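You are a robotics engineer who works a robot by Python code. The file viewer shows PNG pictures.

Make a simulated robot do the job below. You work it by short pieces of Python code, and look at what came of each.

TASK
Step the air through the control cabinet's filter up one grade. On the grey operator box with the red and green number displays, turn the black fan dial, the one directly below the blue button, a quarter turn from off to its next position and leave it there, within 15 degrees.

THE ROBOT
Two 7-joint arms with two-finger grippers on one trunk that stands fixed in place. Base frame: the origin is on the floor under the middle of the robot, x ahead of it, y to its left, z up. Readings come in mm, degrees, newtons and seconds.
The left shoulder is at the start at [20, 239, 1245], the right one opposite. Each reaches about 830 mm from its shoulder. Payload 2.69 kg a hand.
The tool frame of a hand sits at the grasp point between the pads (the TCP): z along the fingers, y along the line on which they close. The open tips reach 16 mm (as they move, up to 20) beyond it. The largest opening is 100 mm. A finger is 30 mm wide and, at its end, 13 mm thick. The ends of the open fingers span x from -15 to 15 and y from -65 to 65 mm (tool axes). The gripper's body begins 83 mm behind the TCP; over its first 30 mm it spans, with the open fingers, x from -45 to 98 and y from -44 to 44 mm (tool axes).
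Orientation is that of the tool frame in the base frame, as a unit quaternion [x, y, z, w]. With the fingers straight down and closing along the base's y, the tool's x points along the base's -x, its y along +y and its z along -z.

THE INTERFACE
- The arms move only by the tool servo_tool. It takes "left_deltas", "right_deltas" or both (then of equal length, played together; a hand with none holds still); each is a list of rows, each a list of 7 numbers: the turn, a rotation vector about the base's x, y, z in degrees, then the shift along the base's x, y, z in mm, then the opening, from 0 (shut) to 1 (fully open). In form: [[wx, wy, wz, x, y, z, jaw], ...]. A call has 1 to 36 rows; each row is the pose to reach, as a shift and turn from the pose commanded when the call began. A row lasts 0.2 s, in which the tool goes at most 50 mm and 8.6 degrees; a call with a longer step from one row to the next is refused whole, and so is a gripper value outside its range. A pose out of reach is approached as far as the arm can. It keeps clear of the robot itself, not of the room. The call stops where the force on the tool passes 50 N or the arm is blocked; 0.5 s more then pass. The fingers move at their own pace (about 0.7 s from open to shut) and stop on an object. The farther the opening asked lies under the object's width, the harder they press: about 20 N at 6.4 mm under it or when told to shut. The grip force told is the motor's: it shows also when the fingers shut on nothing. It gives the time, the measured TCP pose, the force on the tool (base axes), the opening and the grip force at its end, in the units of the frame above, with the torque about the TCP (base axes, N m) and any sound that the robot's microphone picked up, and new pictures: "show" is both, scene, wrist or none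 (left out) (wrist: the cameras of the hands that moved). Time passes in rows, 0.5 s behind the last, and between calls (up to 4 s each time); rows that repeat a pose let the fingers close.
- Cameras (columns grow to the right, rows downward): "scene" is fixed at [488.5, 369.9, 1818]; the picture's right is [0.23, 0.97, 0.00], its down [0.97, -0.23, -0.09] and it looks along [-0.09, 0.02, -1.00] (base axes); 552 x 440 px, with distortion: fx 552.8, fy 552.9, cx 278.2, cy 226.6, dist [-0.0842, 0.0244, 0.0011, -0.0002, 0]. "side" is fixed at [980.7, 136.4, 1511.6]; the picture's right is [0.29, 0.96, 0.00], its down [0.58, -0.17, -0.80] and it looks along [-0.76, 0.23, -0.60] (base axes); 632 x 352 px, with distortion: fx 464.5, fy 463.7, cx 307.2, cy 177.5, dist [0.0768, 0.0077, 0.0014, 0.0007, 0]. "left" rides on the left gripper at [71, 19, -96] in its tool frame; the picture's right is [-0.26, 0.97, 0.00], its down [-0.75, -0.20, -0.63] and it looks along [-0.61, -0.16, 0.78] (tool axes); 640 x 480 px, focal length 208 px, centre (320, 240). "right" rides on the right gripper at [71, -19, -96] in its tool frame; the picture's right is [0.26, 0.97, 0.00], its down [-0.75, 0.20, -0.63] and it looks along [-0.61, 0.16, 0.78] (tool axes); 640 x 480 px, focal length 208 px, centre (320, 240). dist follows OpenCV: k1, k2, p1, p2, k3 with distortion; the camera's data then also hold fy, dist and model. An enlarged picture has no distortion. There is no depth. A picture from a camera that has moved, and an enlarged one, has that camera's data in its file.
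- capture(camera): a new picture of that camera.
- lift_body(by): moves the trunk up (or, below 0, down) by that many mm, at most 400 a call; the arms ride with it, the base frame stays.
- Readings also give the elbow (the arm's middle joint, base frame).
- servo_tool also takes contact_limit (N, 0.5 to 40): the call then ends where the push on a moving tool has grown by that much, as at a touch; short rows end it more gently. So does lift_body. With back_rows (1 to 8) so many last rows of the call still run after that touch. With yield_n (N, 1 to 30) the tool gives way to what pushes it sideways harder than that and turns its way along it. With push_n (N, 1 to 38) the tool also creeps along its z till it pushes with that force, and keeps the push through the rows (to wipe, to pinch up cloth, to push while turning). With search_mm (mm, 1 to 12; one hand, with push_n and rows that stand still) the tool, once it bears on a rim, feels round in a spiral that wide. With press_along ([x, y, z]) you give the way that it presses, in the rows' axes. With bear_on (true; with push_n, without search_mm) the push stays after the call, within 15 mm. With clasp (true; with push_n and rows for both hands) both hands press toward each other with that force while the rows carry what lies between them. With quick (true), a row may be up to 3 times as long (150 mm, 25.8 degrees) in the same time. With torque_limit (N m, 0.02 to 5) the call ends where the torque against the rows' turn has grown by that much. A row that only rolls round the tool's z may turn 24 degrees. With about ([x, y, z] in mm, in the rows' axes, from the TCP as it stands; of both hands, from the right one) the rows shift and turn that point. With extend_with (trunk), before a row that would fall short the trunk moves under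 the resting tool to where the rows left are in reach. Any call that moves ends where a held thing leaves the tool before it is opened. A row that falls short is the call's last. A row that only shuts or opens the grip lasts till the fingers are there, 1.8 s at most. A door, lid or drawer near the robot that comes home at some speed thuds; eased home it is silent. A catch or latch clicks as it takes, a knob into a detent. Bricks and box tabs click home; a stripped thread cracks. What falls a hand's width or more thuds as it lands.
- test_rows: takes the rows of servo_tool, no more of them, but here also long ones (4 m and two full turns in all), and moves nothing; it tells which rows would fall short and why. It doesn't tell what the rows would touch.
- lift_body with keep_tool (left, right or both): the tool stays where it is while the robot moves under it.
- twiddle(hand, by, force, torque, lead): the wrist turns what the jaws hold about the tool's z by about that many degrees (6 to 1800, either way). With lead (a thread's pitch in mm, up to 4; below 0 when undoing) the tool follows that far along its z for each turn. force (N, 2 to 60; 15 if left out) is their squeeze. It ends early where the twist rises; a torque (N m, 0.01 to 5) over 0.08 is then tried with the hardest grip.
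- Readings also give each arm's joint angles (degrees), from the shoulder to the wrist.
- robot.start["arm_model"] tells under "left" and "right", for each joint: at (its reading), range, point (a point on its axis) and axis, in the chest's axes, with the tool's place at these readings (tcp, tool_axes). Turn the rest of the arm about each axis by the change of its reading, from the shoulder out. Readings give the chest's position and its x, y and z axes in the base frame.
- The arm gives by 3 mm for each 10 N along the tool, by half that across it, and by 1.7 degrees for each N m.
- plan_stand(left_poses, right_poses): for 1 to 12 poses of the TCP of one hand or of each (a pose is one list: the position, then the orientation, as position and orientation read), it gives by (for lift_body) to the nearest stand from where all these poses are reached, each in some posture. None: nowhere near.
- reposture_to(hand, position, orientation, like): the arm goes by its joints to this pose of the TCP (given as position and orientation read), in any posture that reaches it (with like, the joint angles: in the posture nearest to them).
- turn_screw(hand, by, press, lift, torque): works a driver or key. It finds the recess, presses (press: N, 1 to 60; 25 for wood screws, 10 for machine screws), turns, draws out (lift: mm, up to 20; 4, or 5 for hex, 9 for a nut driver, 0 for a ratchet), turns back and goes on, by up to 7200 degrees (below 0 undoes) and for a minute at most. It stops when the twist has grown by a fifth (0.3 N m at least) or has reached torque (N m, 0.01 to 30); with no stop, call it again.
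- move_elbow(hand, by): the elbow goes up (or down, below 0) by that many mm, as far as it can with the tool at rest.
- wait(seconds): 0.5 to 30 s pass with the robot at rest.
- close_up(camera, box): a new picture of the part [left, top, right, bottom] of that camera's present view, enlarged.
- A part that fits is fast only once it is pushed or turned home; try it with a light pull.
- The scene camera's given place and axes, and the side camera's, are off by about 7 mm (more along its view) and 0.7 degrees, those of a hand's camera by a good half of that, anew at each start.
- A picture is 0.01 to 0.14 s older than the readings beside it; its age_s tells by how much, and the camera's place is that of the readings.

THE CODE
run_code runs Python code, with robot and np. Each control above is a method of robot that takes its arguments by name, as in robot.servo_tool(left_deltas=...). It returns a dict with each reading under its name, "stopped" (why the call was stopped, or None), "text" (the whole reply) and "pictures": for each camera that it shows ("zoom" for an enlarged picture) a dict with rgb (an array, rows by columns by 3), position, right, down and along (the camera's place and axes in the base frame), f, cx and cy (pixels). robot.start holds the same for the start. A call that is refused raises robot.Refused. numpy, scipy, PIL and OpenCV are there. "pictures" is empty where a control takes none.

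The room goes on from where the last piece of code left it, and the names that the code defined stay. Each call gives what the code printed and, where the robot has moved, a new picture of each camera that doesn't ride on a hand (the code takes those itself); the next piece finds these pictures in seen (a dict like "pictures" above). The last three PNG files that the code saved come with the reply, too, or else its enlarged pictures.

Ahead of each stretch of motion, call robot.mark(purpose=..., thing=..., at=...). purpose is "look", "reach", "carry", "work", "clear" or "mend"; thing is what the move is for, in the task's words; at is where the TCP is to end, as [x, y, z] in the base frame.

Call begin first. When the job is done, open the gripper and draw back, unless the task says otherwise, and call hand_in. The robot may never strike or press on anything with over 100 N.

Request:
begin()

```text
The code runs in /workdir/runs/start0.
time: 0.0
left_position: [272.6, 403.2, 1107.4]
left_orientation: [0.0, 1.0, -0.003, 0.0]
left_force: [-0.3, 0.0, -0.1]
left_torque: [0.0, 0.0, 0.01]
left_width: 99.7
left_gripper_force: 0.1
left_joint angles: [171.4, 9.5, -33.9, 135.2, -4.1, -31.7, -31.4]
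left_elbow: [91.2, 308.1, 1552.2]
right_position: [358.3, 67.8, 1148.8]
right_orientation: [-0.001, 1.0, -0.001, -0.001]
right_force: [-0.4, 0.0, -0.4]
right_torque: [-0.03, 0.03, 0.02]
right_width: 100.2
right_gripper_force: 0.0
right_joint angles: [120.2, 2.7, 79.6, 97.1, 118.4, 78.9, -91.2]
right_elbow: [302.3, -225.4, 1402.7]
trunk travel left (down, up): [-472.0, 218.0]
chest position: [21.4, 0.4, 1244.4]
chest axes: [[0.9999, 0.0003, -0.0172], [-0.0003, 1.0, -0.0001], [0.0172, 0.0001, 0.9999]]
at 0 s; pictures: scene, side
```

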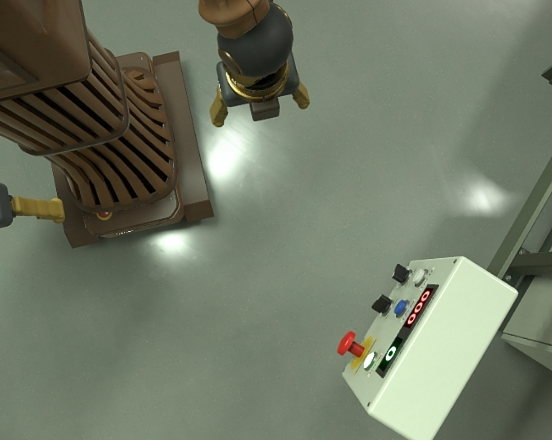

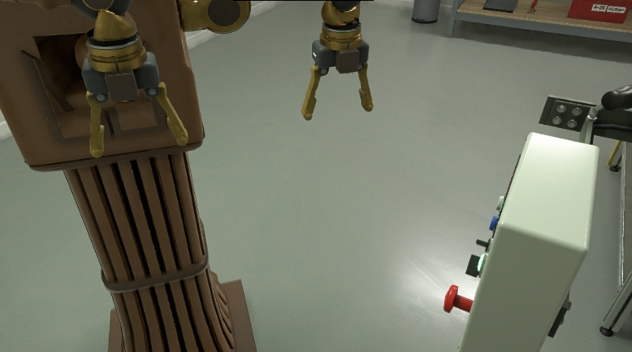

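```python
from PIL import Image
import json
print(robot.start.keys())
print(robot.start["arm_model"])
z1=robot.close_up(camera="scene",box=[325,240,465,390])
z2=robot.close_up(camera="side",box=[425,170,545,330])
l=robot.capture(camera="left"); r=robot.capture(camera="right")
for z in (z1,z2):
    p=z['pictures']['zoom']; print({k:(v if k!='rgb' else v.shape) for k,v in p.items()})
Image.fromarray(z1['pictures']['zoom']['rgb']).save('a.png')
Image.fromarray(z2['pictures']['zoom']['rgb']).save('b.png')
Image.fromarray(np.hstack([l['pictures']['left']['rgb'],r['pictures']['right']['rgb']])).save('c.png')
```

```text
dict_keys(['stopped', 'text', 'time', 'left_position', 'left_orientation', 'left_force', 'left_torque', 'left_width', 'left_gripper_force', 'left_joint angles', 'left_elbow', 'right_position', 'right_orientation', 'right_force', 'right_torque', 'right_width', 'right_gripper_force', 'right_joint angles', 'right_elbow', 'trunk travel left (down, up)', 'chest position', 'chest axes', 'pictures', 'arm_model'])
{'left': {'at': [171.38, 9.5, -33.87, 135.19, -4.13, -31.74, -31.41], 'range': [[-66.0, 170.0], [-23.0, 147.0], [-147.0, 147.0], [2.0, 144.0], [-164.0, 164.0], [-115.0, 115.0], [-172.0, 172.0]], 'point': [[-1.4, 169.7, 0.4], [-1.4, 238.7, 0.4], [11.2, 254.7, 95.0], [64.8, 308.2, 309.6], [130.1, 348.9, 246.2], [226.9, 403.6, 77.2], [228.8, 403.4, 22.2]], 'axis': [[0.0, -1.0, -0.0001], [-0.9911, 0.0, 0.1329], [-0.1311, -0.1649, -0.9776], [-0.5706, 0.8189, -0.0617], [-0.4784, -0.2704, 0.8355], [0.5211, -0.8532, 0.0222], [-0.035, 0.0046, 0.9994]], 'slides': [False, False, False, False, False, False, False], 'tcp': [234.1, 402.7, -127.7], 'tool_axes': [[-0.9994, -0.0005, -0.035], [-0.0003, 1.0, -0.0046], [0.035, -0.0046, -0.9994]]}, 'right': {'at': [120.2, 2.73,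 79.58, 97.15, 118.45, 78.87, -91.22], 'range': [[-66.0, 170.0], [-23.0, 147.0], [-147.0, 147.0], [2.0, 144.0], [-164.0, 164.0], [-115.0, 115.0], [-172.0, 172.0]], 'point': [[-1.4, -169.9, 0.4], [-1.4, -238.9, 0.4], [81.2, -243.5, 50.4], [278.0, -225.2, 163.3], [306.1, -129.6, 159.6], [311.5, 68.9, 120.4], [313.3, 68.8, 65.4]], 'axis': [[0.0, -1.0, -0.0001], [0.5179, 0.0, -0.8555], [0.8545, -0.0477, 0.5173], [-0.5019, 0.1807, 0.8458], [0.0265, 0.9807, -0.1938], [-0.9992, 0.0203, -0.0341], [0.034, -0.0016, -0.9994]], 'slides': [False, False, False, False, False, False, False], 'tcp': [318.4, 68.5, -84.5], 'tool_axes': [[-0.9994, -0.001, -0.034], [-0.0009, 1.0, -0.0017], [0.034, -0.0016, -0.9994]]}}
{'position': array([ 488.5,  369.9, 1818. ]), 'right': array([0.2292, 0.9734, 0.    ]), 'down': array([ 0.9696, -0.2283, -0.0878]), 'along': array([-0.0855,  0.0201, -0.9961]), 'f': 1605.4, 'cx': -67.8, 'cy': -39.0, 'age_s': 0.09, 'rgb': (443, 552, 3)}
{'position': array([ 980.7,  136.4, 1511.6]), 'right': array([0.2867, 0.958 , 0.    ]), 'down': array([ 0.5772, -0.1728, -0.7981]), 'along': array([-0.7646,  0.2289, -0.6025]), 'f': 1032.2, 'cx': -71.4, 'cy': 16.6, 'age_s': 0.102, 'rgb': (351, 632, 3)}
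at 0 s; pictures: a.png, b.png, c.png
```

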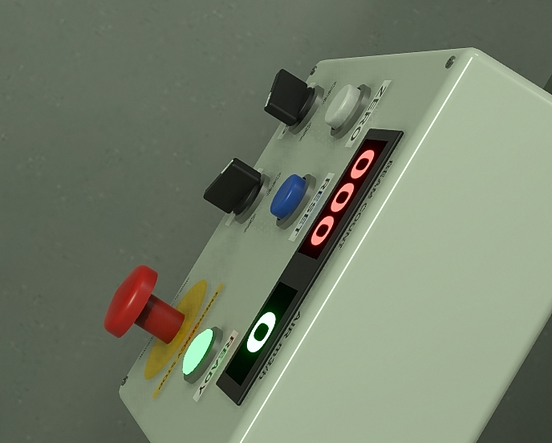

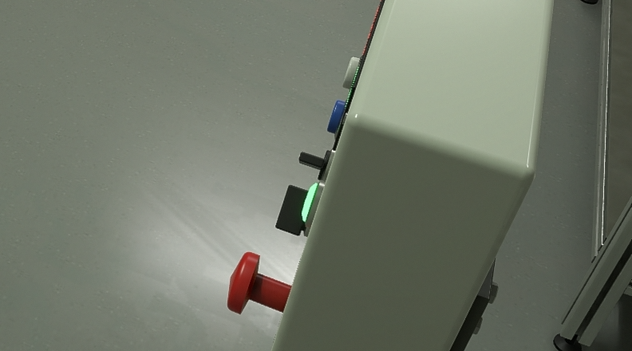

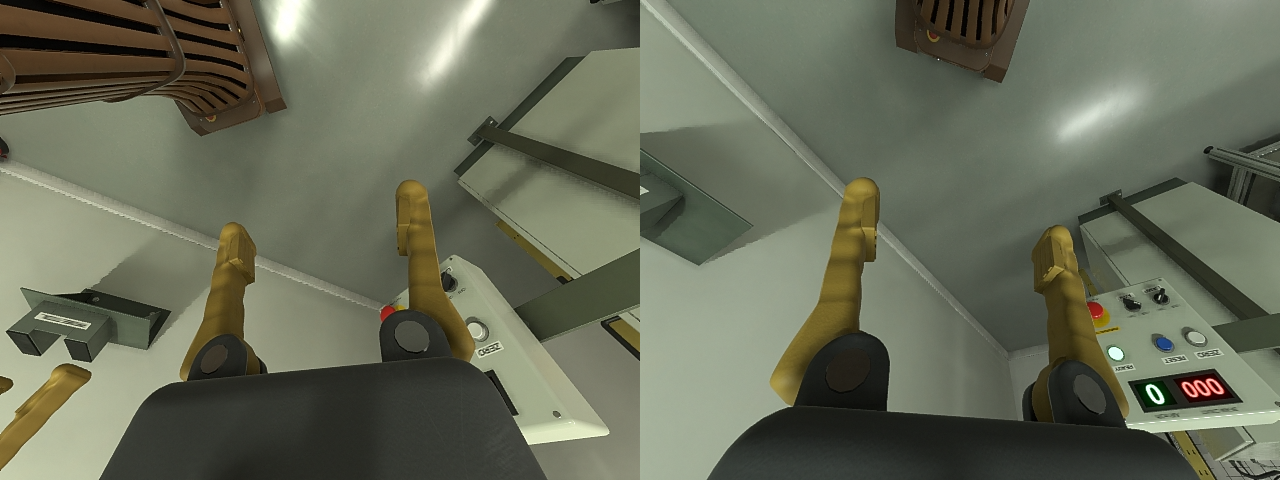

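```python
z3=robot.close_up(camera="right",box=[440,270,600,420])
z4=robot.close_up(camera="right",box=[462,270,542,340])
z5=robot.close_up(camera="scene",box=[355,260,445,332])
for z in (z3,z4,z5):
    p=z['pictures']['zoom']; print({k:(v if k!='rgb' else v.shape) for k,v in p.items()})
Image.fromarray(z3['pictures']['zoom']['rgb']).save('a.png')
Image.fromarray(z4['pictures']['zoom']['rgb']).save('b.png')
Image.fromarray(z5['pictures']['zoom']['rgb']).save('c.png')
```

```text
{'position': array([ 288.4,   49.3, 1244.6]), 'right': array([-0.2589,  0.9659, -0.0011]), 'down': array([0.7506, 0.2019, 0.6291]), 'along': array([ 0.608 ,  0.1621, -0.7773]), 'f': 664.1, 'cx': -320.0, 'cy': -96.0, 'age_s': 0.022, 'rgb': (480, 640, 3)}
{'position': array([ 288.4,   49.3, 1244.6]), 'right': array([-0.2589,  0.9659, -0.0011]), 'down': array([0.7506, 0.2019, 0.6291]), 'along': array([ 0.608 ,  0.1621, -0.7773]), 'f': 1423.2, 'cx': -928.0, 'cy': -205.7, 'age_s': 0.022, 'rgb': (480, 640, 3)}
{'position': array([ 488.5,  369.9, 1818. ]), 'right': array([0.2292, 0.9734, 0.    ]), 'down': array([ 0.9696, -0.2283, -0.0878]), 'along': array([-0.0855,  0.0201, -0.9961]), 'f': 3331.1, 'cx': -463.7, 'cy': -199.9, 'age_s': 0.09, 'rgb': (443, 552, 3)}
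at 0 s; pictures: a.png, b.png, c.png
```

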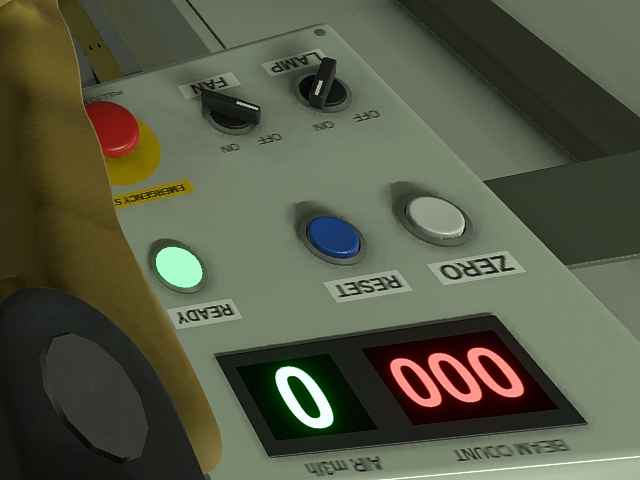

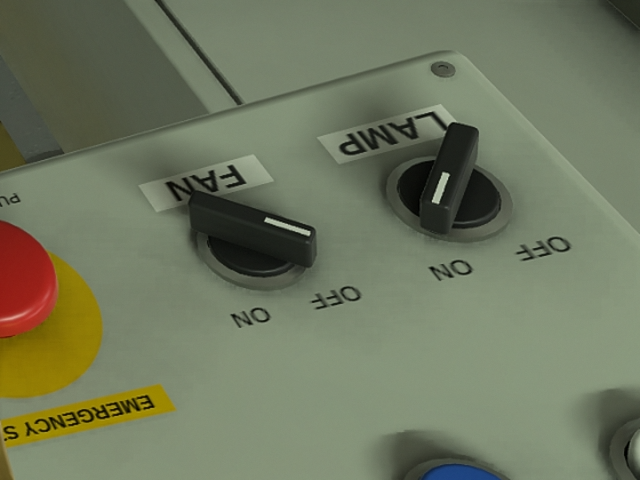

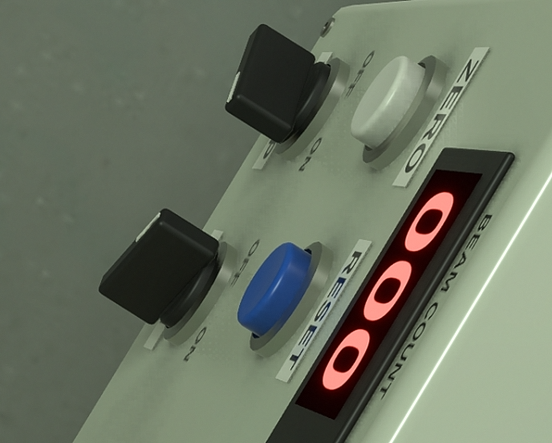

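```python
def P(z,k='zoom'): return z['pictures'][k]
def ray(p,u,v):
    d=p['along']+p['right']*(u-p['cx'])/p['f']+p['down']*(v-p['cy'])/p['f']
    return np.array(p['position'],float),d/np.linalg.norm(d)
def tri(*rays):
    A=np.zeros((3,3));b=np.zeros(3)
    for o,d in rays:
        M=np.eye(3)-np.outer(d,d);A+=M;b+=M@o
    x=np.linalg.solve(A,b)
    return x,[round(float(np.linalg.norm(np.cross(x-o,d))),1) for o,d in rays]
def proj(p,x):
    d=np.array(x)-p['position'];z=d@p['along']
    return np.array([p['cx']+p['f']*(d@p['right'])/z,p['cy']+p['f']*(d@p['down'])/z])
np.set_printoptions(precision=3,suppress=True)
F={'blue':((287,196),(333,236)),'white':((341,105),(437,216)),'green':((197,353),(179,267)),'screw':((314,68),(319,32)),
'g0':((261,332),(304,397)),'r0a':((363,164),(495,373)),'r0b':((343,197),(456,377)),'r0c':((322,231),(416,381)),
'dispTL':((404,131),(587,423)),'dispTR':((240,405),(270,456)),'dispBR':((217,384),(215,354)),'dispBL':((371,129),(494,315))}
X={}
for k,(a,b) in F.items():
    X[k],e=tri(ray(P(z1),*a),ray(P(z3),*b));print(k,X[k],e)
print('fan top',tri(ray(P(z5),131,251),ray(P(z4),252,214)))
print('fan top 3',tri(ray(P(z5),131,251),ray(P(z4),252,214),ray(P(z2),283,207)))
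print('lamp top',tri(ray(P(z5),242,68),ray(P(z4),448,165)))
pts=np.array([X[k] for k in ['screw','g0','r0a','r0b','r0c','dispTL','dispTR','dispBR','dispBL']])
c=pts.mean(0);u,s,vt=np.linalg.svd(pts-c);print(c,s,vt)
z6=robot.close_up(camera="left",box=[400,240,620,450])
z7=robot.close_up(camera="side",box=[430,120,632,352])
z8=robot.close_up(camera="scene",box=[320,245,552,440])
Image.fromarray(P(z6)['rgb']).save('a.png');Image.fromarray(P(z7)['rgb']).save('b.png');Image.fromarray(P(z8)['rgb']).save('c.png')
```

```text
blue [ 569.562  519.84  1064.904] [1.3, 1.3]
white [ 534.605  554.839 1065.102] [1.4, 1.4]
green [ 628.652  462.131 1065.071] [0.3, 0.3]
screw [520.269 576.046 939.245] [2.5, 2.5]
g0 [ 614.006  481.5   1134.365] [0.9, 0.9]
r0a [ 556.847  540.341 1134.655] [1.7, 1.7]
r0b [ 567.913  528.956 1134.253] [1.2, 1.2]
r0c [ 579.415  517.018 1133.806] [0.9, 0.9]
dispTL [ 545.695  554.638 1156.311] [1.8, 1.8]
dispTR [ 636.101  462.663 1155.785] [0.7, 0.7]
dispBR [ 635.296  461.672 1109.94 ] [0.6, 0.6]
dispBL [ 545.263  553.389 1111.492] [1.7, 1.7]
fan top (array([561.221, 504.804, 980.835]), [0.9, 0.9])
fan top 3 (array([568.444, 513.344, 970.628]), [9.4, 4.3, 8.2])
lamp top (array([524.181, 542.604, 981.17 ]), [1.6, 1.6])
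[ 577.867  519.58  1112.206] [218.79  126.178   2.526] [[ 0.438 -0.434  0.787]
 [ 0.548 -0.565 -0.617]
 [ 0.713  0.701 -0.01 ]]
at 0 s; pictures: a.png, b.png, c.png
```

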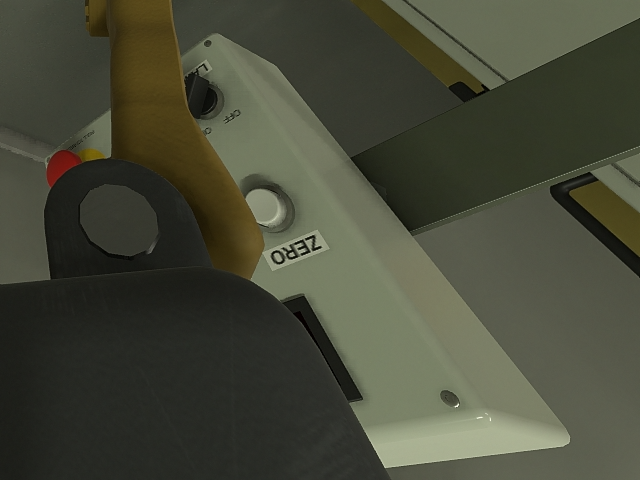

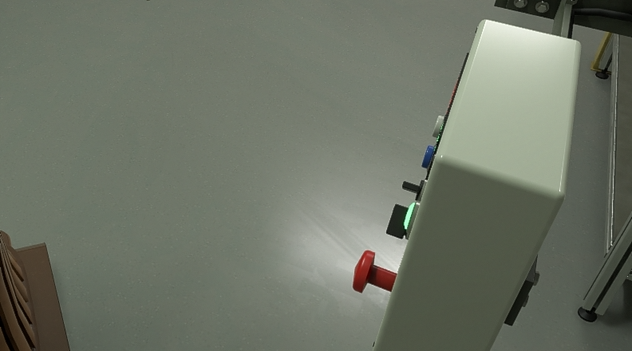

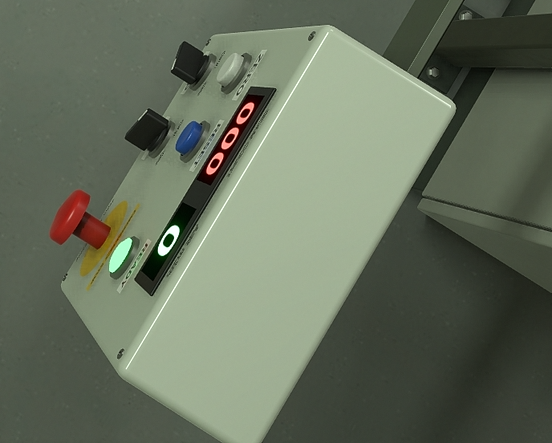

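```python
from scipy.spatial.transform import Rotation as R
az=np.radians(44.5)
n=np.array([np.cos(az),np.sin(az),0]);up=np.array([0,0,1.]);rt=np.cross(n,up)
top=np.array([561.5,505,980.])
def ori(ang,s):
    h=up*np.cos(np.radians(ang))+rt*np.sin(np.radians(ang))
    x=s*h;return R.from_matrix(np.column_stack([x,np.cross(n,x),n]))
p0=np.array(robot.start['left_position']);R0=R.from_quat(robot.start['left_orientation'])
def row(p,Rr,j,p0,R0): return list((Rr*R0.inv()).as_rotvec(degrees=True))+list(p-p0)+[j]
for s in (-1,1):
    rows=[row(top-70*n,ori(-45,s),.35,p0,R0),row(top,ori(-45,s),.35,p0,R0),row(top,ori(0,s),.35,p0,R0),row(top,ori(45,s),.35,p0,R0),row(top-100*n,ori(45,s),.35,p0,R0)]
    print(s,np.linalg.norm(rows[0][:3]),rows[0])
    t=robot.test_rows(left_deltas=rows);print(t)
# handle direction from its end points
for nm,a,b in (('pointer end',(163,210),(312,233)),('tail',(100,289),(192,197))):
    x,e=tri(ray(P(z5),*a),ray(P(z4),*b));d=x-top;print(nm,x,e,d@rt,d@up,d@n)
```

```text
-1 119.71081887426762 [np.float64(-0.21855519728448294), np.float64(-97.67829363320465), np.float64(69.20681571983283), np.float64(238.97246855920724), np.float64(52.736351499010425), np.float64(-127.40000000000009), 0.35]
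{'stopped': None, 'text': 'every row is in reach', 'every row is in reach': '', 'pictures': {}}
1 120.5694727184769 [np.float64(98.3700736595428), np.float64(-0.6374617396991045), np.float64(-69.71312647097453), np.float64(238.97246855920724), np.float64(52.736351499010425), np.float64(-127.40000000000009), 0.35]
{'stopped': None, 'text': "left hand would fall short: row 1 (row 1: the arm would meet the robot's body; short by 180.0 mm and 78.0 degrees; another posture of the arm reaches the last pose; with extend_with the robot looks for a place from which the rows are in reach)", 'left hand would fall short': "row 1 (row 1: the arm would meet the robot's body; short by 180.0 mm and 78.0 degrees; another posture of the arm reaches the last pose; with extend_with the robot looks for a place from which the rows are in reach)", 'pictures': {}}
pointer end [553.234 512.816 991.039] [1.8, 1.8] -11.368389677141328 11.03871426105195 -0.4173613403821242
tail [569.312 496.634 970.675] [0.6, 0.6] 11.442900665461275 -9.325411656010488 -0.2917540657767276
at 0 s; pictures: scene, side
```

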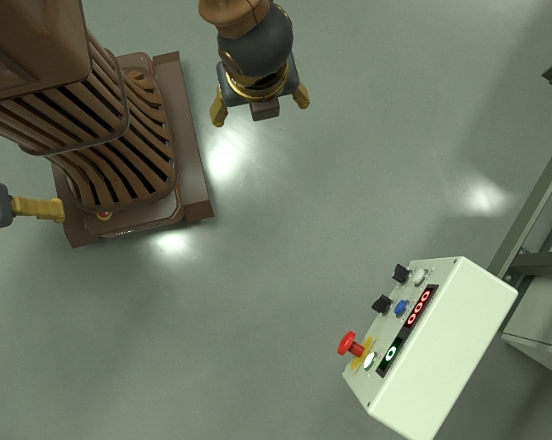

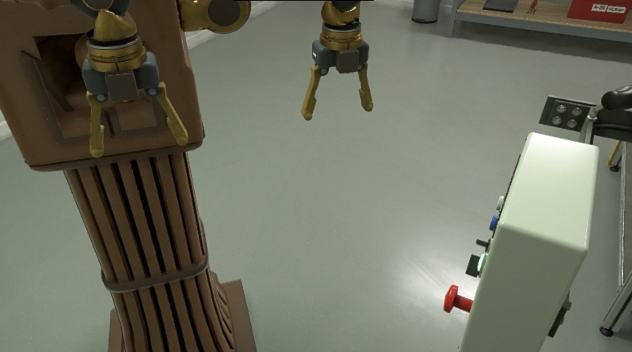

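```python
cur={'p':p0.copy(),'R':R0,'j':1.0}
def mk(p,Rr,j,N,ease=True):
    rv=(Rr*cur['R'].inv()).as_rotvec(degrees=True);dp=p-cur['p'];rows=[]
    for i in range(1,N+1):
        s=(1-np.cos(np.pi*i/N))/2 if ease else i/N
        rows.append([float(v) for v in list(rv*s)+list(dp*s)+[cur['j']+(j-cur['j'])*s]])
    return rows
pre=top-50*n
rows=mk(pre,ori(-45,-1),.32,24)
t=robot.test_rows(left_deltas=rows);print(t['text'])
if 'every row' in t['text']:
    robot.mark(purpose="reach",thing="black fan dial",at=[float(v) for v in pre])
    r1=robot.servo_tool(left_deltas=rows,show="wrist");print(r1['text'])
    cur.update(p=pre,R=ori(-45,-1),j=.32)
    L1=P(r1,'left');uv=proj(L1,top);print(uv)
    za=robot.close_up(camera="left",box=[int(uv[0]-60),int(uv[1]-45),int(uv[0]+60),int(uv[1]+45)])
    Image.fromarray(L1['rgb']).save('a.png');Image.fromarray(P(za)['rgb']).save('b.png')
    print({k:v for k,v in P(za).items() if k!='rgb'})
```

```text
every row is in reach
time: 6.0
left_position: [524.6, 467.9, 979.5]
left_orientation: [-0.5, 0.503, -0.002, 0.706]
left_force: [-0.2, -0.1, -0.8]
left_torque: [-0.03, -0.01, 0.02]
left_width: 31.9
left_gripper_force: 0.0
left_joint angles: [95.4, 43.2, 28.0, 102.2, 3.1, 99.9, 14.5]
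left_elbow: [265.1, 450.1, 1240.0]
right_position: [358.2, 67.8, 1147.9]
right_orientation: [-0.001, 1.0, -0.001, -0.001]
right_force: [0.5, -0.6, -0.7]
right_torque: [0.01, 0.0, 0.01]
right_width: 100.2
right_gripper_force: 0.1
right_joint angles: [120.2, 2.9, 79.5, 97.3, 118.4, 78.9, -91.2]
right_elbow: [300.3, -223.0, 1404.4]
left joints allow a turn about the tool's z of: [230.0, -190.0]
trunk travel left (down, up): [-472.0, 218.0]
chest position: [21.4, 0.4, 1244.4]
chest axes: [[0.9999, 0.0001, -0.0172], [-0.0001, 1.0, -0.0001], [0.0172, 0.0001, 0.9999]]
[319.711 192.795]
{'position': array([481.2, 374.3, 917.2]), 'right': array([-0.61 ,  0.614, -0.501]), 'down': array([-0.72 , -0.164,  0.675]), 'along': array([0.332, 0.772, 0.541]), 'f': 1106.9, 'cx': 325.3, 'cy': 496.0, 'age_s': 0.034}
at 6 s; pictures: scene, side, a.png, b.png
```

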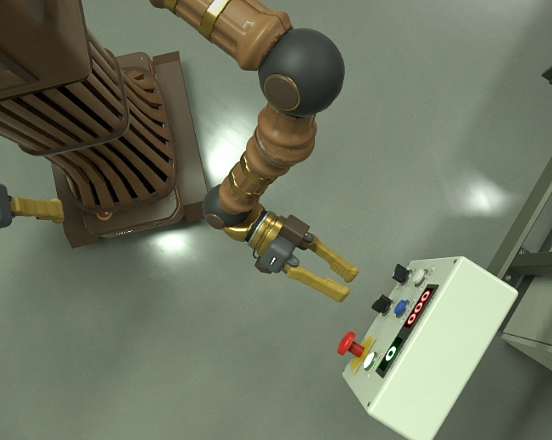

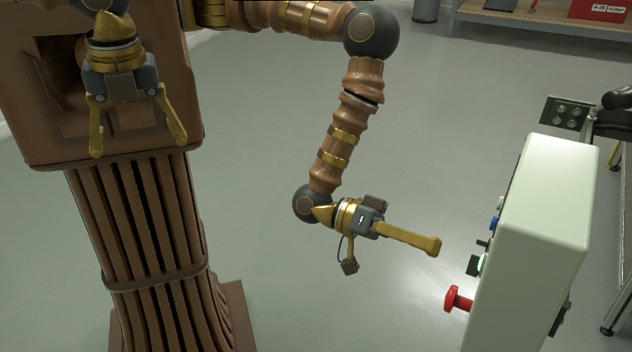

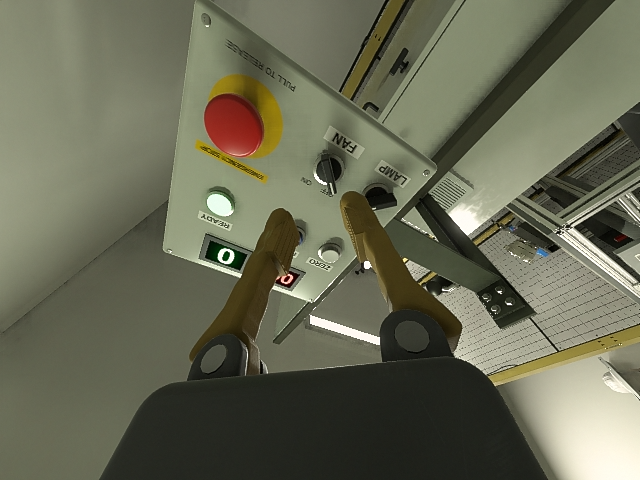

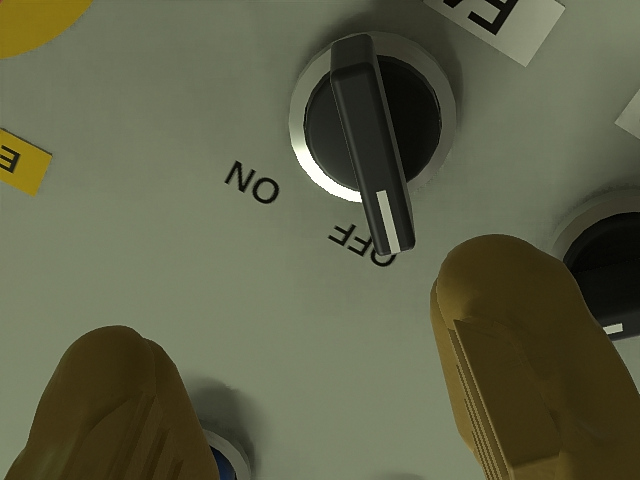

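```python
zs=robot.close_up(camera="scene",box=[315,250,425,338])
zd=robot.close_up(camera="side",box=[400,215,520,282])
rr=robot.capture(camera="right")
Image.fromarray(P(zs)['rgb']).resize((1104,886),Image.LANCZOS).save('a.png')
a=P(zd)['rgb'];Image.fromarray(a).resize((a.shape[1]*2,a.shape[0]*2),Image.LANCZOS).save('b.png')
Image.fromarray(P(rr,'right')['rgb']).save('c.png')
for z in (zs,zd): print({k:(v if k!='rgb' else v.shape) for k,v in P(z).items()})
p1=np.array(r1['left_position']);R1=R.from_quat(r1['left_orientation'])
for sy in (-1,1):
    tip=p1+R1.apply([0,sy*22,18]);print(sy,tip,proj(P(zs),tip)*2,proj(P(zd),tip)*2,proj(P(za),tip))
```

```text
{'position': array([ 488.5,  369.9, 1818. ]), 'right': array([0.229, 0.973, 0.   ]), 'down': array([ 0.97 , -0.228, -0.088]), 'along': array([-0.086,  0.02 , -0.996]), 'f': 2741.5, 'cx': -182.9, 'cy': -115.2, 'age_s': 0.121, 'rgb': (443, 552, 3)}
{'position': array([ 980.7,  136.4, 1511.6]), 'right': array([0.287, 0.958, 0.   ]), 'down': array([ 0.577, -0.173, -0.798]), 'along': array([-0.765,  0.229, -0.603]), 'f': 2432.2, 'cx': -472.7, 'cy': -192.6, 'age_s': 0.067, 'rgb': (351, 632, 3)}
-1 [548.39  469.538 994.972] [377.49  491.873] [376.958 327.627] [152.811 404.326]
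1 [526.414 491.569 963.864] [454.207 311.297] [401.144 342.936] [503.071 324.975]
at 6 s; pictures: a.png, b.png, c.png
```

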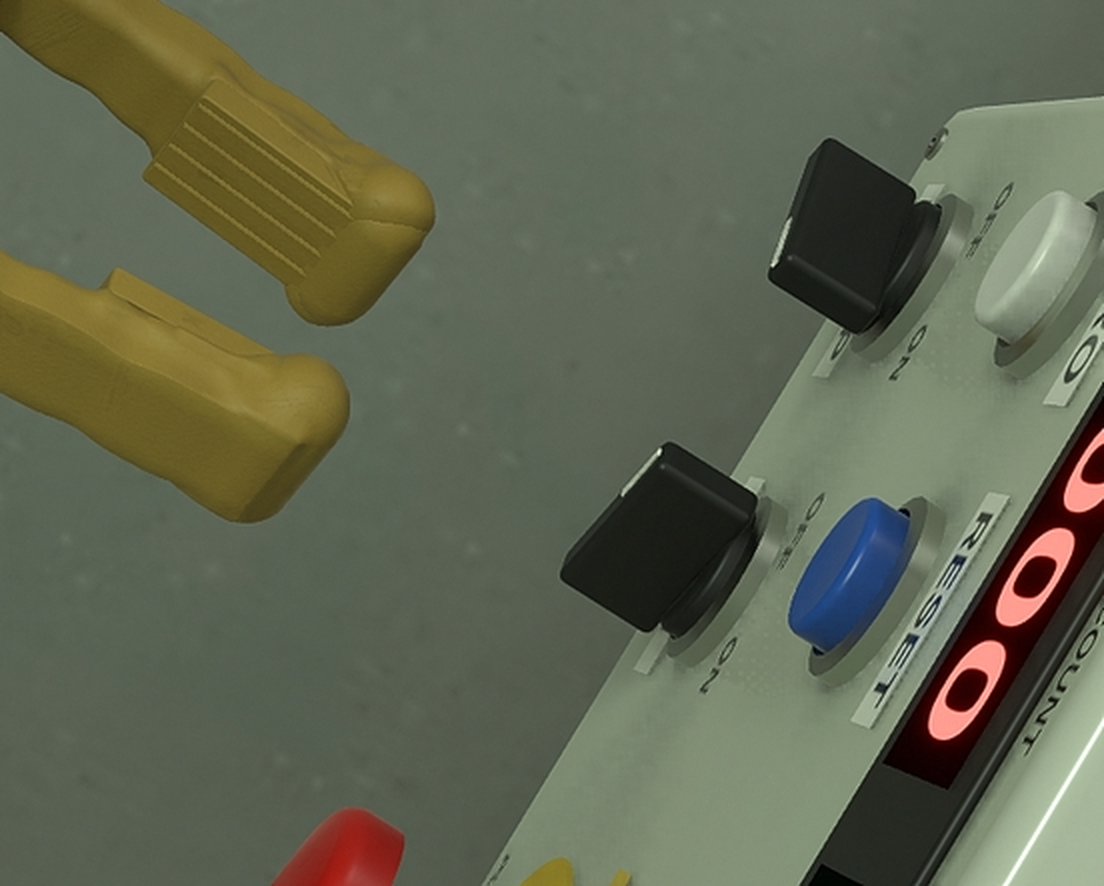

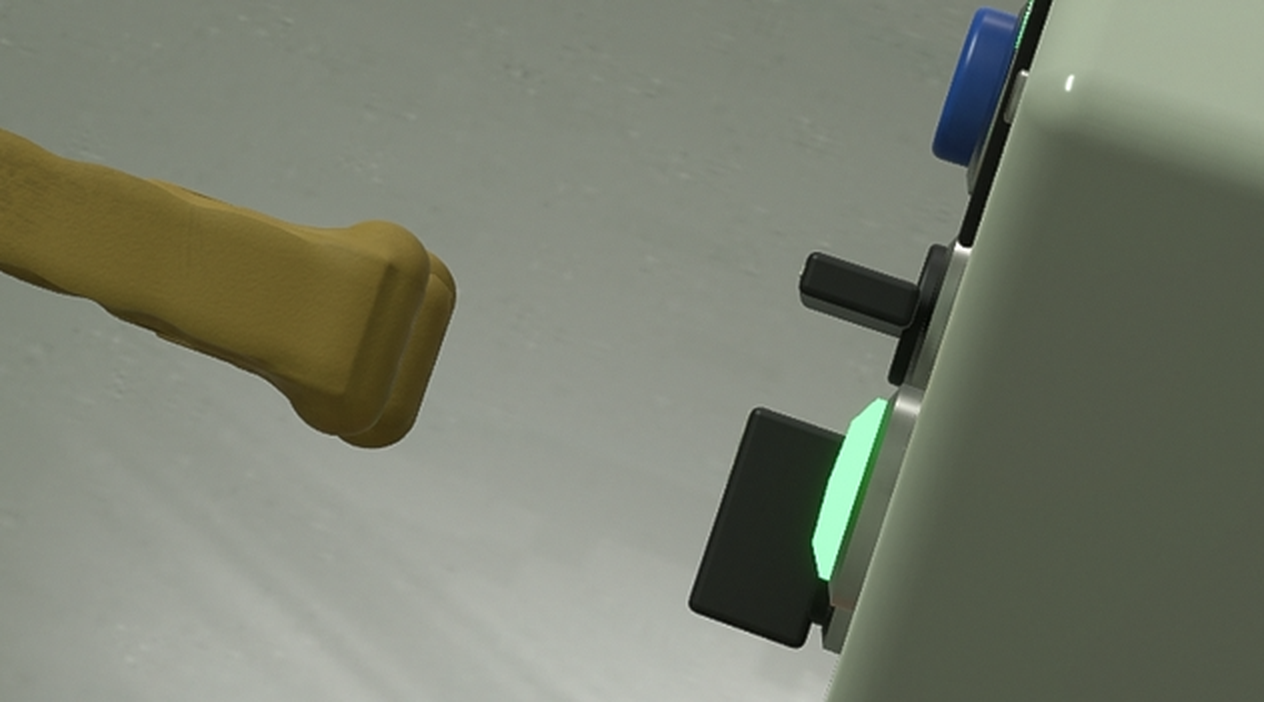

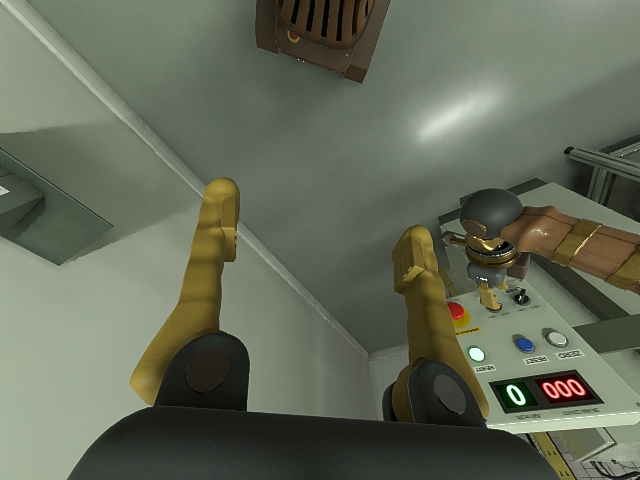

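```python
zb=robot.close_up(camera="left",box=[150,160,360,318])
zc=robot.close_up(camera="left",box=[300,110,460,230])
ze=robot.close_up(camera="left",box=[160,0,400,180])
for z,f in ((zb,'a'),(zc,'b'),(ze,'c')):
    a=P(z)['rgb'];Image.fromarray(a).resize((a.shape[1]*2,a.shape[0]*2),Image.LANCZOS).save(f+'.png')
```

```text
at 6 s; pictures: a.png, b.png, c.png
```

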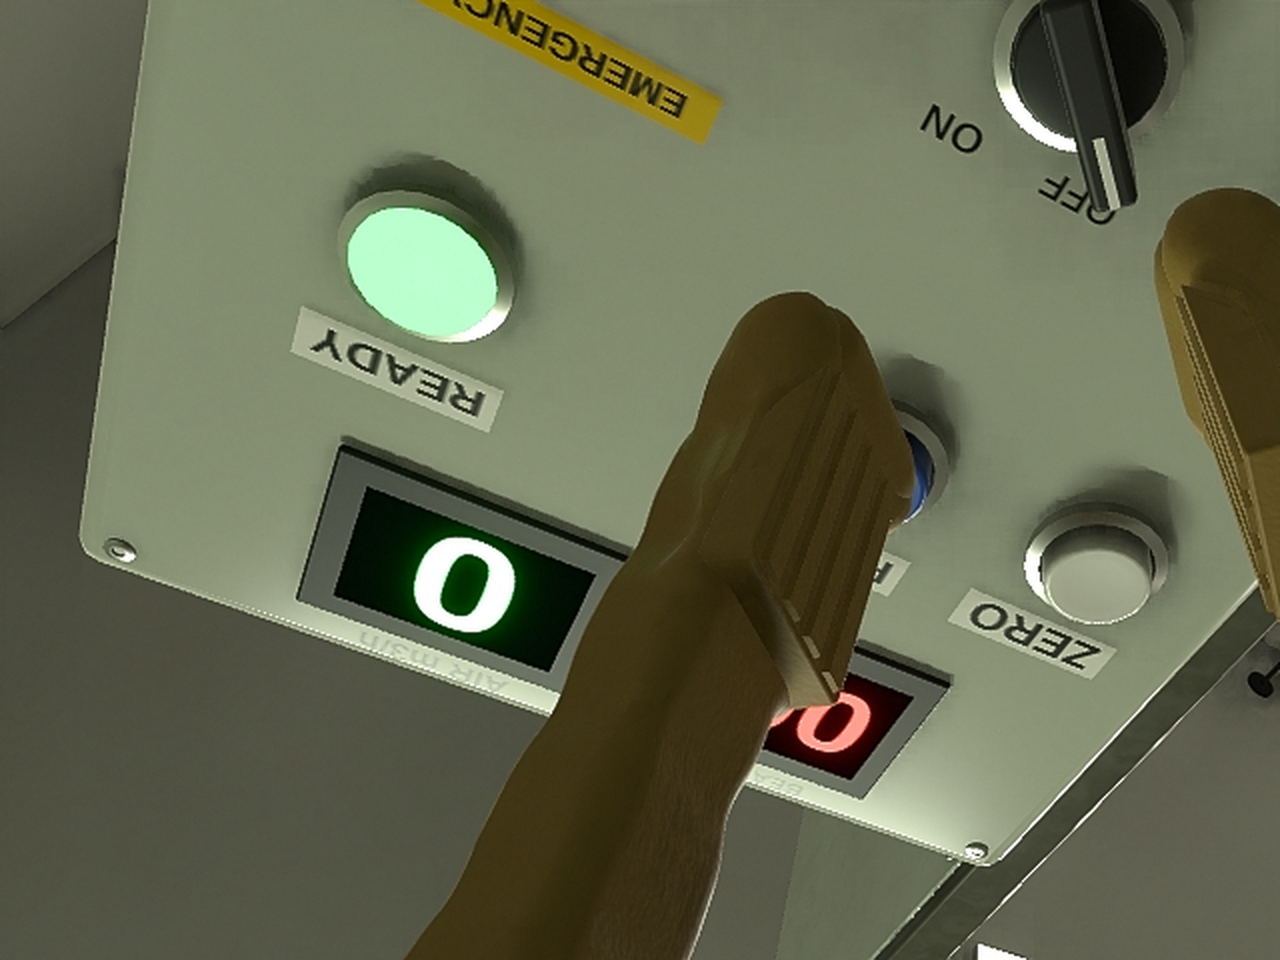

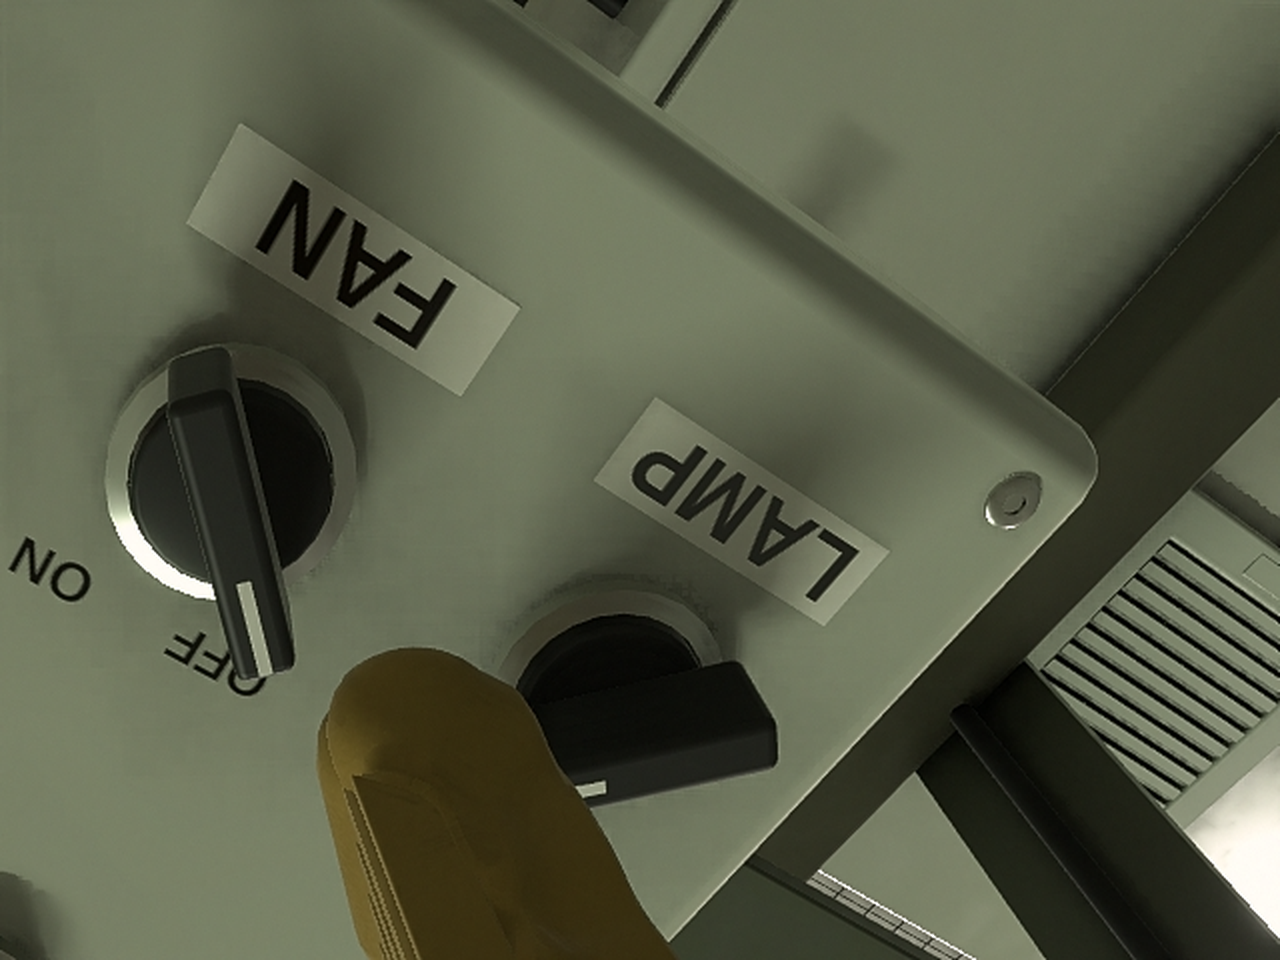

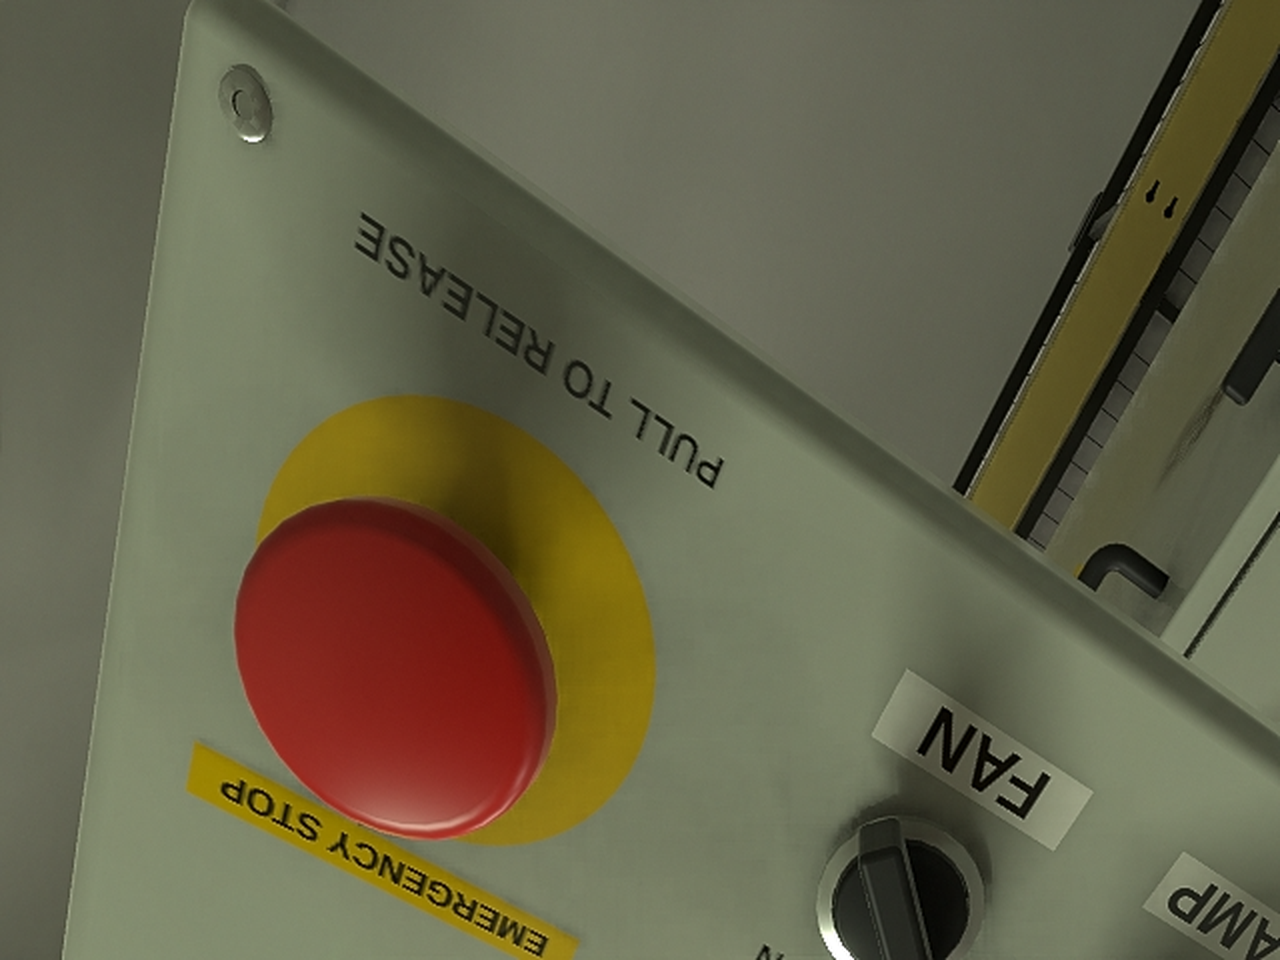

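```python
from scipy.optimize import least_squares
# view: (picture, camera group, scale)
V={'z1':(P(z1),'S',1),'z5':(P(z5),'S',1),'z8':(P(z8),'S',1),'zs':(P(zs),'S',2),'zd':(P(zd),'D',2),
   'z3':(P(z3),'R',1),'z4':(P(z4),'R',1),'z6':(P(z6),'L',1),'za':(P(za),'L',1),'zb':(P(zb),'L',2),'zc':(P(zc),'L',2),'ze':(P(ze),'L',2)}
O={'sBL':{'zs':(936,143),'z4':(443,69),'zc':(1014,500),'z6':(207,43)},
'sTL':{'z1':(450,62),'zb':(976,851),'z6':(450,399)},
'sTR':{'z8':(120,353),'zb':(120,550),'zd':(1013,95)},
'sBR':{'z1':(123,382),'ze':(245,103)},
'fBR':{'z4':(139,185),'zc':(241,123),'zs':(634,668)},'fBL':{'z4':(256,155),'zc':(521,308)},'fTL':{'z4':(273,180),'zc':(461,395),'zs':(766,480)},'fTR':{'z4':(156,212),'zc':(187,223),'zs':(650,674)},
'lBR':{'z4':(317,138),'zc':(656,397),'zs':(813,374)},'lBL':{'z4':(441,104),'zc':(889,552),'zs':(928,185)},'lTR':{'z4':(338,164),'zc':(595,480),'zs':(829,378)},'lTL':{'zc':(826,626),'zs':(945,185)},
'zBR':{'z3':(428,264),'zb':(970,589),'z6':(263,253),'z5':(393,184)},'zBL':{'z3':(507,250),'zb':(1117,652),'z6':(318,230),'z5':(477,47)},
'zTL':{'z3':(526,271),'zb':(1092,679),'z6':(329,249),'z5':(490,48)},'zTR':{'z3':(445,285),'zb':(949,619),'z6':(272,271),'z5':(404,187)},
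'rBL':{'z3':(232,299),'zb':(503,393)},'rTL':{'z3':(242,317),'zb':(490,432)},
'dTL':{'z1':(404,131),'z3':(587,423),'zb':(863,798)},'dTR':{'z1':(240,405),'z3':(270,456),'zb':(297,598)},'dBR':{'z1':(217,384),'z3':(215,354),'zb':(342,446)},'dBL':{'z1':(371,129),'z3':(494,315),'zb':(950,686)},
'g0':{'z1':(261,332),'z3':(304,397),'zb':(464,584)},'r0a':{'z1':(363,164),'z3':(495,373),'zb':(835,722)},
'mIn':{'zc':(244,582),'z4':(265,220),'zs':(623,494)},'mOut':{'zc':(265,674),'z4':(310,233),'zs':(660,449)},
'top':{'zd':(721,507),'zc':(237,548),'z4':(252,215),'zs':(611,509)},
'oO':{'zc':(70,581),'z4':(259,315),'zs':(725,651)},
'ltop':{'zd':(803,275),'z5':(242,68),'z4':(448,165)}}
flat=[k for k in O if k[0] in 'fzr' and k!='r0a']+['lBR','lBL','lTR','lTL','oO']
names=list(O)
X0=np.array([tri(*[ray(V[v][0],uv[0]/V[v][2],uv[1]/V[v][2]) for v,uv in O[k].items()])[0] for k in names])
G=['S','D','R','L'];sig={'S':(5,.5),'D':(5,.5),'R':(3,.3),'L':(3,.3)}
def cp(v,c,x):
    p,g,s=V[v];M=np.array([p['right'],p['down'],p['along']]);e=c[G.index(g)]
    q=R.from_rotvec(e[3:],degrees=True).apply(M@(x-p['position'])-e[:3])
    return np.array([p['cx']+p['f']*q[0]/q[2],p['cy']+p['f']*q[1]/q[2]])*s
FO=[('zs',(-1,1),(213,82)),('zs',(1,1),(144,179)),('zs',(-1,-1),(117,268)),('zb',(1,-1),(752,560)),('zb',(-1,-1),(838,697)),('zb',(1,1),(1250,455))]
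def res(w):
    c=w[:24].reshape(4,6);pl=w[24:27];fw=w[27:31];Xs=w[31:].reshape(-1,3);r=[]
    for i,g in enumerate(G): r+=list(c[i,:3]/sig[g][0])+list(c[i,3:]/sig[g][1])
    for k,x in zip(names,Xs):
        for v,uv in O[k].items(): r+=list((cp(v,c,x)-uv)/V[v][2]/(2 if 'top' in k else 1))
    nn=np.array([np.cos(pl[0])*np.cos(pl[1]),np.sin(pl[0])*np.cos(pl[1]),np.sin(pl[1])])
    for k in flat: r.append((Xs[names.index(k)]@nn-pl[2])/.3)
    for v,(sx,sy),uv in FO: r+=list((cp(v,c,p1+R1.apply([sx*fw[0],sy*fw[3],fw[1]]))-uv)/4)
    r.append((fw[3]-16)/.4);r.append((fw[2]-19)/1.5)
    for sy,uv in ((-1,(403,343)),(1,(435,355))): r+=list((cp('zd',c,p1+R1.apply([0,sy*22,fw[2]]))-uv)/5)
    return np.array(r)
w0=np.concatenate([np.zeros(24),[az,0,780],[10,-20,19,16],X0.ravel()])
sol=least_squares(res,w0,loss='soft_l1',x_scale='jac');w=sol.x
print(sol.cost,len(sol.fun),np.abs(sol.fun).max());print(w[:24].reshape(4,6));print(np.degrees(w[24:26]),w[26],w[27:31])
XX=dict(zip(names,w[31:].reshape(-1,3)))
nn=np.array([np.cos(w[24])*np.cos(w[25]),np.sin(w[24])*np.cos(w[25]),np.sin(w[25])])
for k in ['top','mIn','mOut','ltop','sBL','sBR','sTL','sTR']: print(k,XX[k],'height',round(w[26]-XX[k]@nn,1),'tool',R1.inv().apply(XX[k]-p1))
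cov=np.linalg.inv(sol.jac.T@sol.jac);i=31+3*names.index('top');print(np.sqrt(np.diag(cov))[i:i+3])
```

```text
46.44241611382885 233 14.770596224352488
[[ 2.905  3.542 -1.183  0.283 -0.438  0.737]
 [ 2.257  3.136 -0.545 -0.365  0.368  0.024]
 [-2.508 -2.145  0.128 -0.08   0.091  0.336]
 [ 1.31  -0.648 -9.526  0.025  0.328 -0.035]]
[45.181 -0.016] 789.9308201508642 [  9.965 -20.76   19.457  21.908]
top [569.57  517.073 967.614] height 22.0 tool [ 5.816 10.564 66.604]
mIn [567.544 518.715 970.462] height 22.2 tool [ 1.97  10.385 66.305]
mOut [561.752 524.212 978.304] height 22.4 tool [-9.217 10.486 66.013]
ltop [531.122 555.376 967.975] height 21.9 tool [-32.807  48.691  66.184]
sBL [527.542 589.725 924.4  ] height 0.0 tool [-21.11   98.486  87.983]
sBR [670.132 448.727 924.462] height -0.5 tool [120.603 -43.375  90.276]
sTL [ 527.473  589.75  1155.741] height 0.1 tool [-184.764  -65.023   86.896]
sTR [ 669.341  448.504 1154.408] height 0.3 tool [ -42.296 -205.661   88.508]
[0.694 0.895 0.59 ]
at 6 s; pictures: none, as the robot has not moved
```

```python
def report(w):
    c=w[:24].reshape(4,6);fw=w[27:31];XX=dict(zip(names,w[31:].reshape(-1,3)))
    print(c);print(np.degrees(w[24:26]),w[26],fw)
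    for k in names:
        for v,uv in O[k].items():
            e=(cp(v,c,XX[k])-uv)/V[v][2]
            if np.abs(e).max()>1.5: print('  ',k,v,e)
    for v,(sx,sy),uv in FO: print(v,sx,sy,cp(v,c,p1+R1.apply([sx*fw[0],sy*fw[3],fw[1]]))-uv)
    for sy,uv in ((-1,(403,343)),(1,(435,355))): print(sy,cp('zd',c,p1+R1.apply([0,sy*22,fw[2]]))-uv)
    print('top',XX['top'],R1.inv().apply(XX['top']-p1))
    return c,XX
report(w)
FO0=FO;FO=[]
w2=least_squares(res,w0,loss='soft_l1',x_scale='jac').x
c2,XX2=report(w2)
def cray(v,c,uv):
    p,g,s=V[v];M=np.array([p['right'],p['down'],p['along']]);e=c[G.index(g)]
    q=np.array([(uv[0]/s-p['cx'])/p['f'],(uv[1]/s-p['cy'])/p['f'],1]);d=M.T@R.from_rotvec(e[3:],degrees=True).inv().apply(q)
    return p['position']+M.T@e[:3],d/np.linalg.norm(d)
for a,b in ((('zs',(117,268)),('zb',(838,697))),(('zs',(144,179)),('zb',(1250,455))),(('zs',(213,82)),('zb',(1272,610))),(('zs',(299,283)),('zb',(1183,287)))):
    x,e=tri(cray(a[0],c2,a[1]),cray(b[0],c2,b[1]));print(R1.inv().apply(x-p1),e)
zf=robot.close_up(camera="left",box=[240,175,400,295])
zg=robot.close_up(camera="scene",box=[255,215,365,305])
for z,f in ((zf,'a'),(zg,'b')):
    a=P(z)['rgb'];a=(255*(a/255.)**.7).astype(np.uint8);Image.fromarray(a).resize((a.shape[1]*2,a.shape[0]*2),Image.LANCZOS).save(f+'.png')
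```

```text
[[ 2.905  3.542 -1.183  0.283 -0.438  0.737]
 [ 2.257  3.136 -0.545 -0.365  0.368  0.024]
 [-2.508 -2.145  0.128 -0.08   0.091  0.336]
 [ 1.31  -0.648 -9.526  0.025  0.328 -0.035]]
[45.181 -0.016] 789.9308201508642 [  9.965 -20.76   19.457  21.908]
   sBR z1 [ 2.305 -0.851]
   zTR z3 [-1.732 -0.415]
   top zd [ 0.028 -2.428]
   top z4 [-1.741 -0.161]
zs -1 1 [-9.448 13.873]
zs 1 1 [ 1.193 -5.624]
zs -1 -1 [-0.631 -0.806]
zb 1 -1 [ 4.176 -5.013]
zb -1 -1 [-1.406  3.811]
zb 1 1 [-1.291 -1.429]
-1 [ 1.888 -0.228]
1 [-5.439  4.156]
top [569.57  517.073 967.614] [ 5.816 10.564 66.604]
[[ 2.824  2.308 -0.988  0.319 -0.454  0.664]
 [ 1.487  1.867 -0.564 -0.258  0.348  0.144]
 [-2.186 -2.001 -0.207 -0.073  0.101  0.382]
 [ 1.581  0.377 -9.627 -0.089  0.332  0.057]]
[45.094  0.016] 790.212839814722 [  48.418 -146.112   19.202   16.   ]
   sBR z1 [ 1.695 -0.766]
   zTR z3 [-1.749 -0.444]
   top zd [-0.038 -3.168]
   top z4 [-1.616 -0.118]
-1 [1.719 1.211]
1 [-5.853  5.204]
top [569.07  517.141 967.925] [ 5.314 10.628 66.295]
[-10.473 -21.644 -20.961] [0.0, 0.0]
[  9.542  21.749 -21.043] [0.6, 0.6]
[-12.219  22.125 -20.12 ] [1.6, 1.6]
[ 8.737 19.047  8.11 ] [0.1, 0.1]
at 6 s; pictures: a.png, b.png
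```

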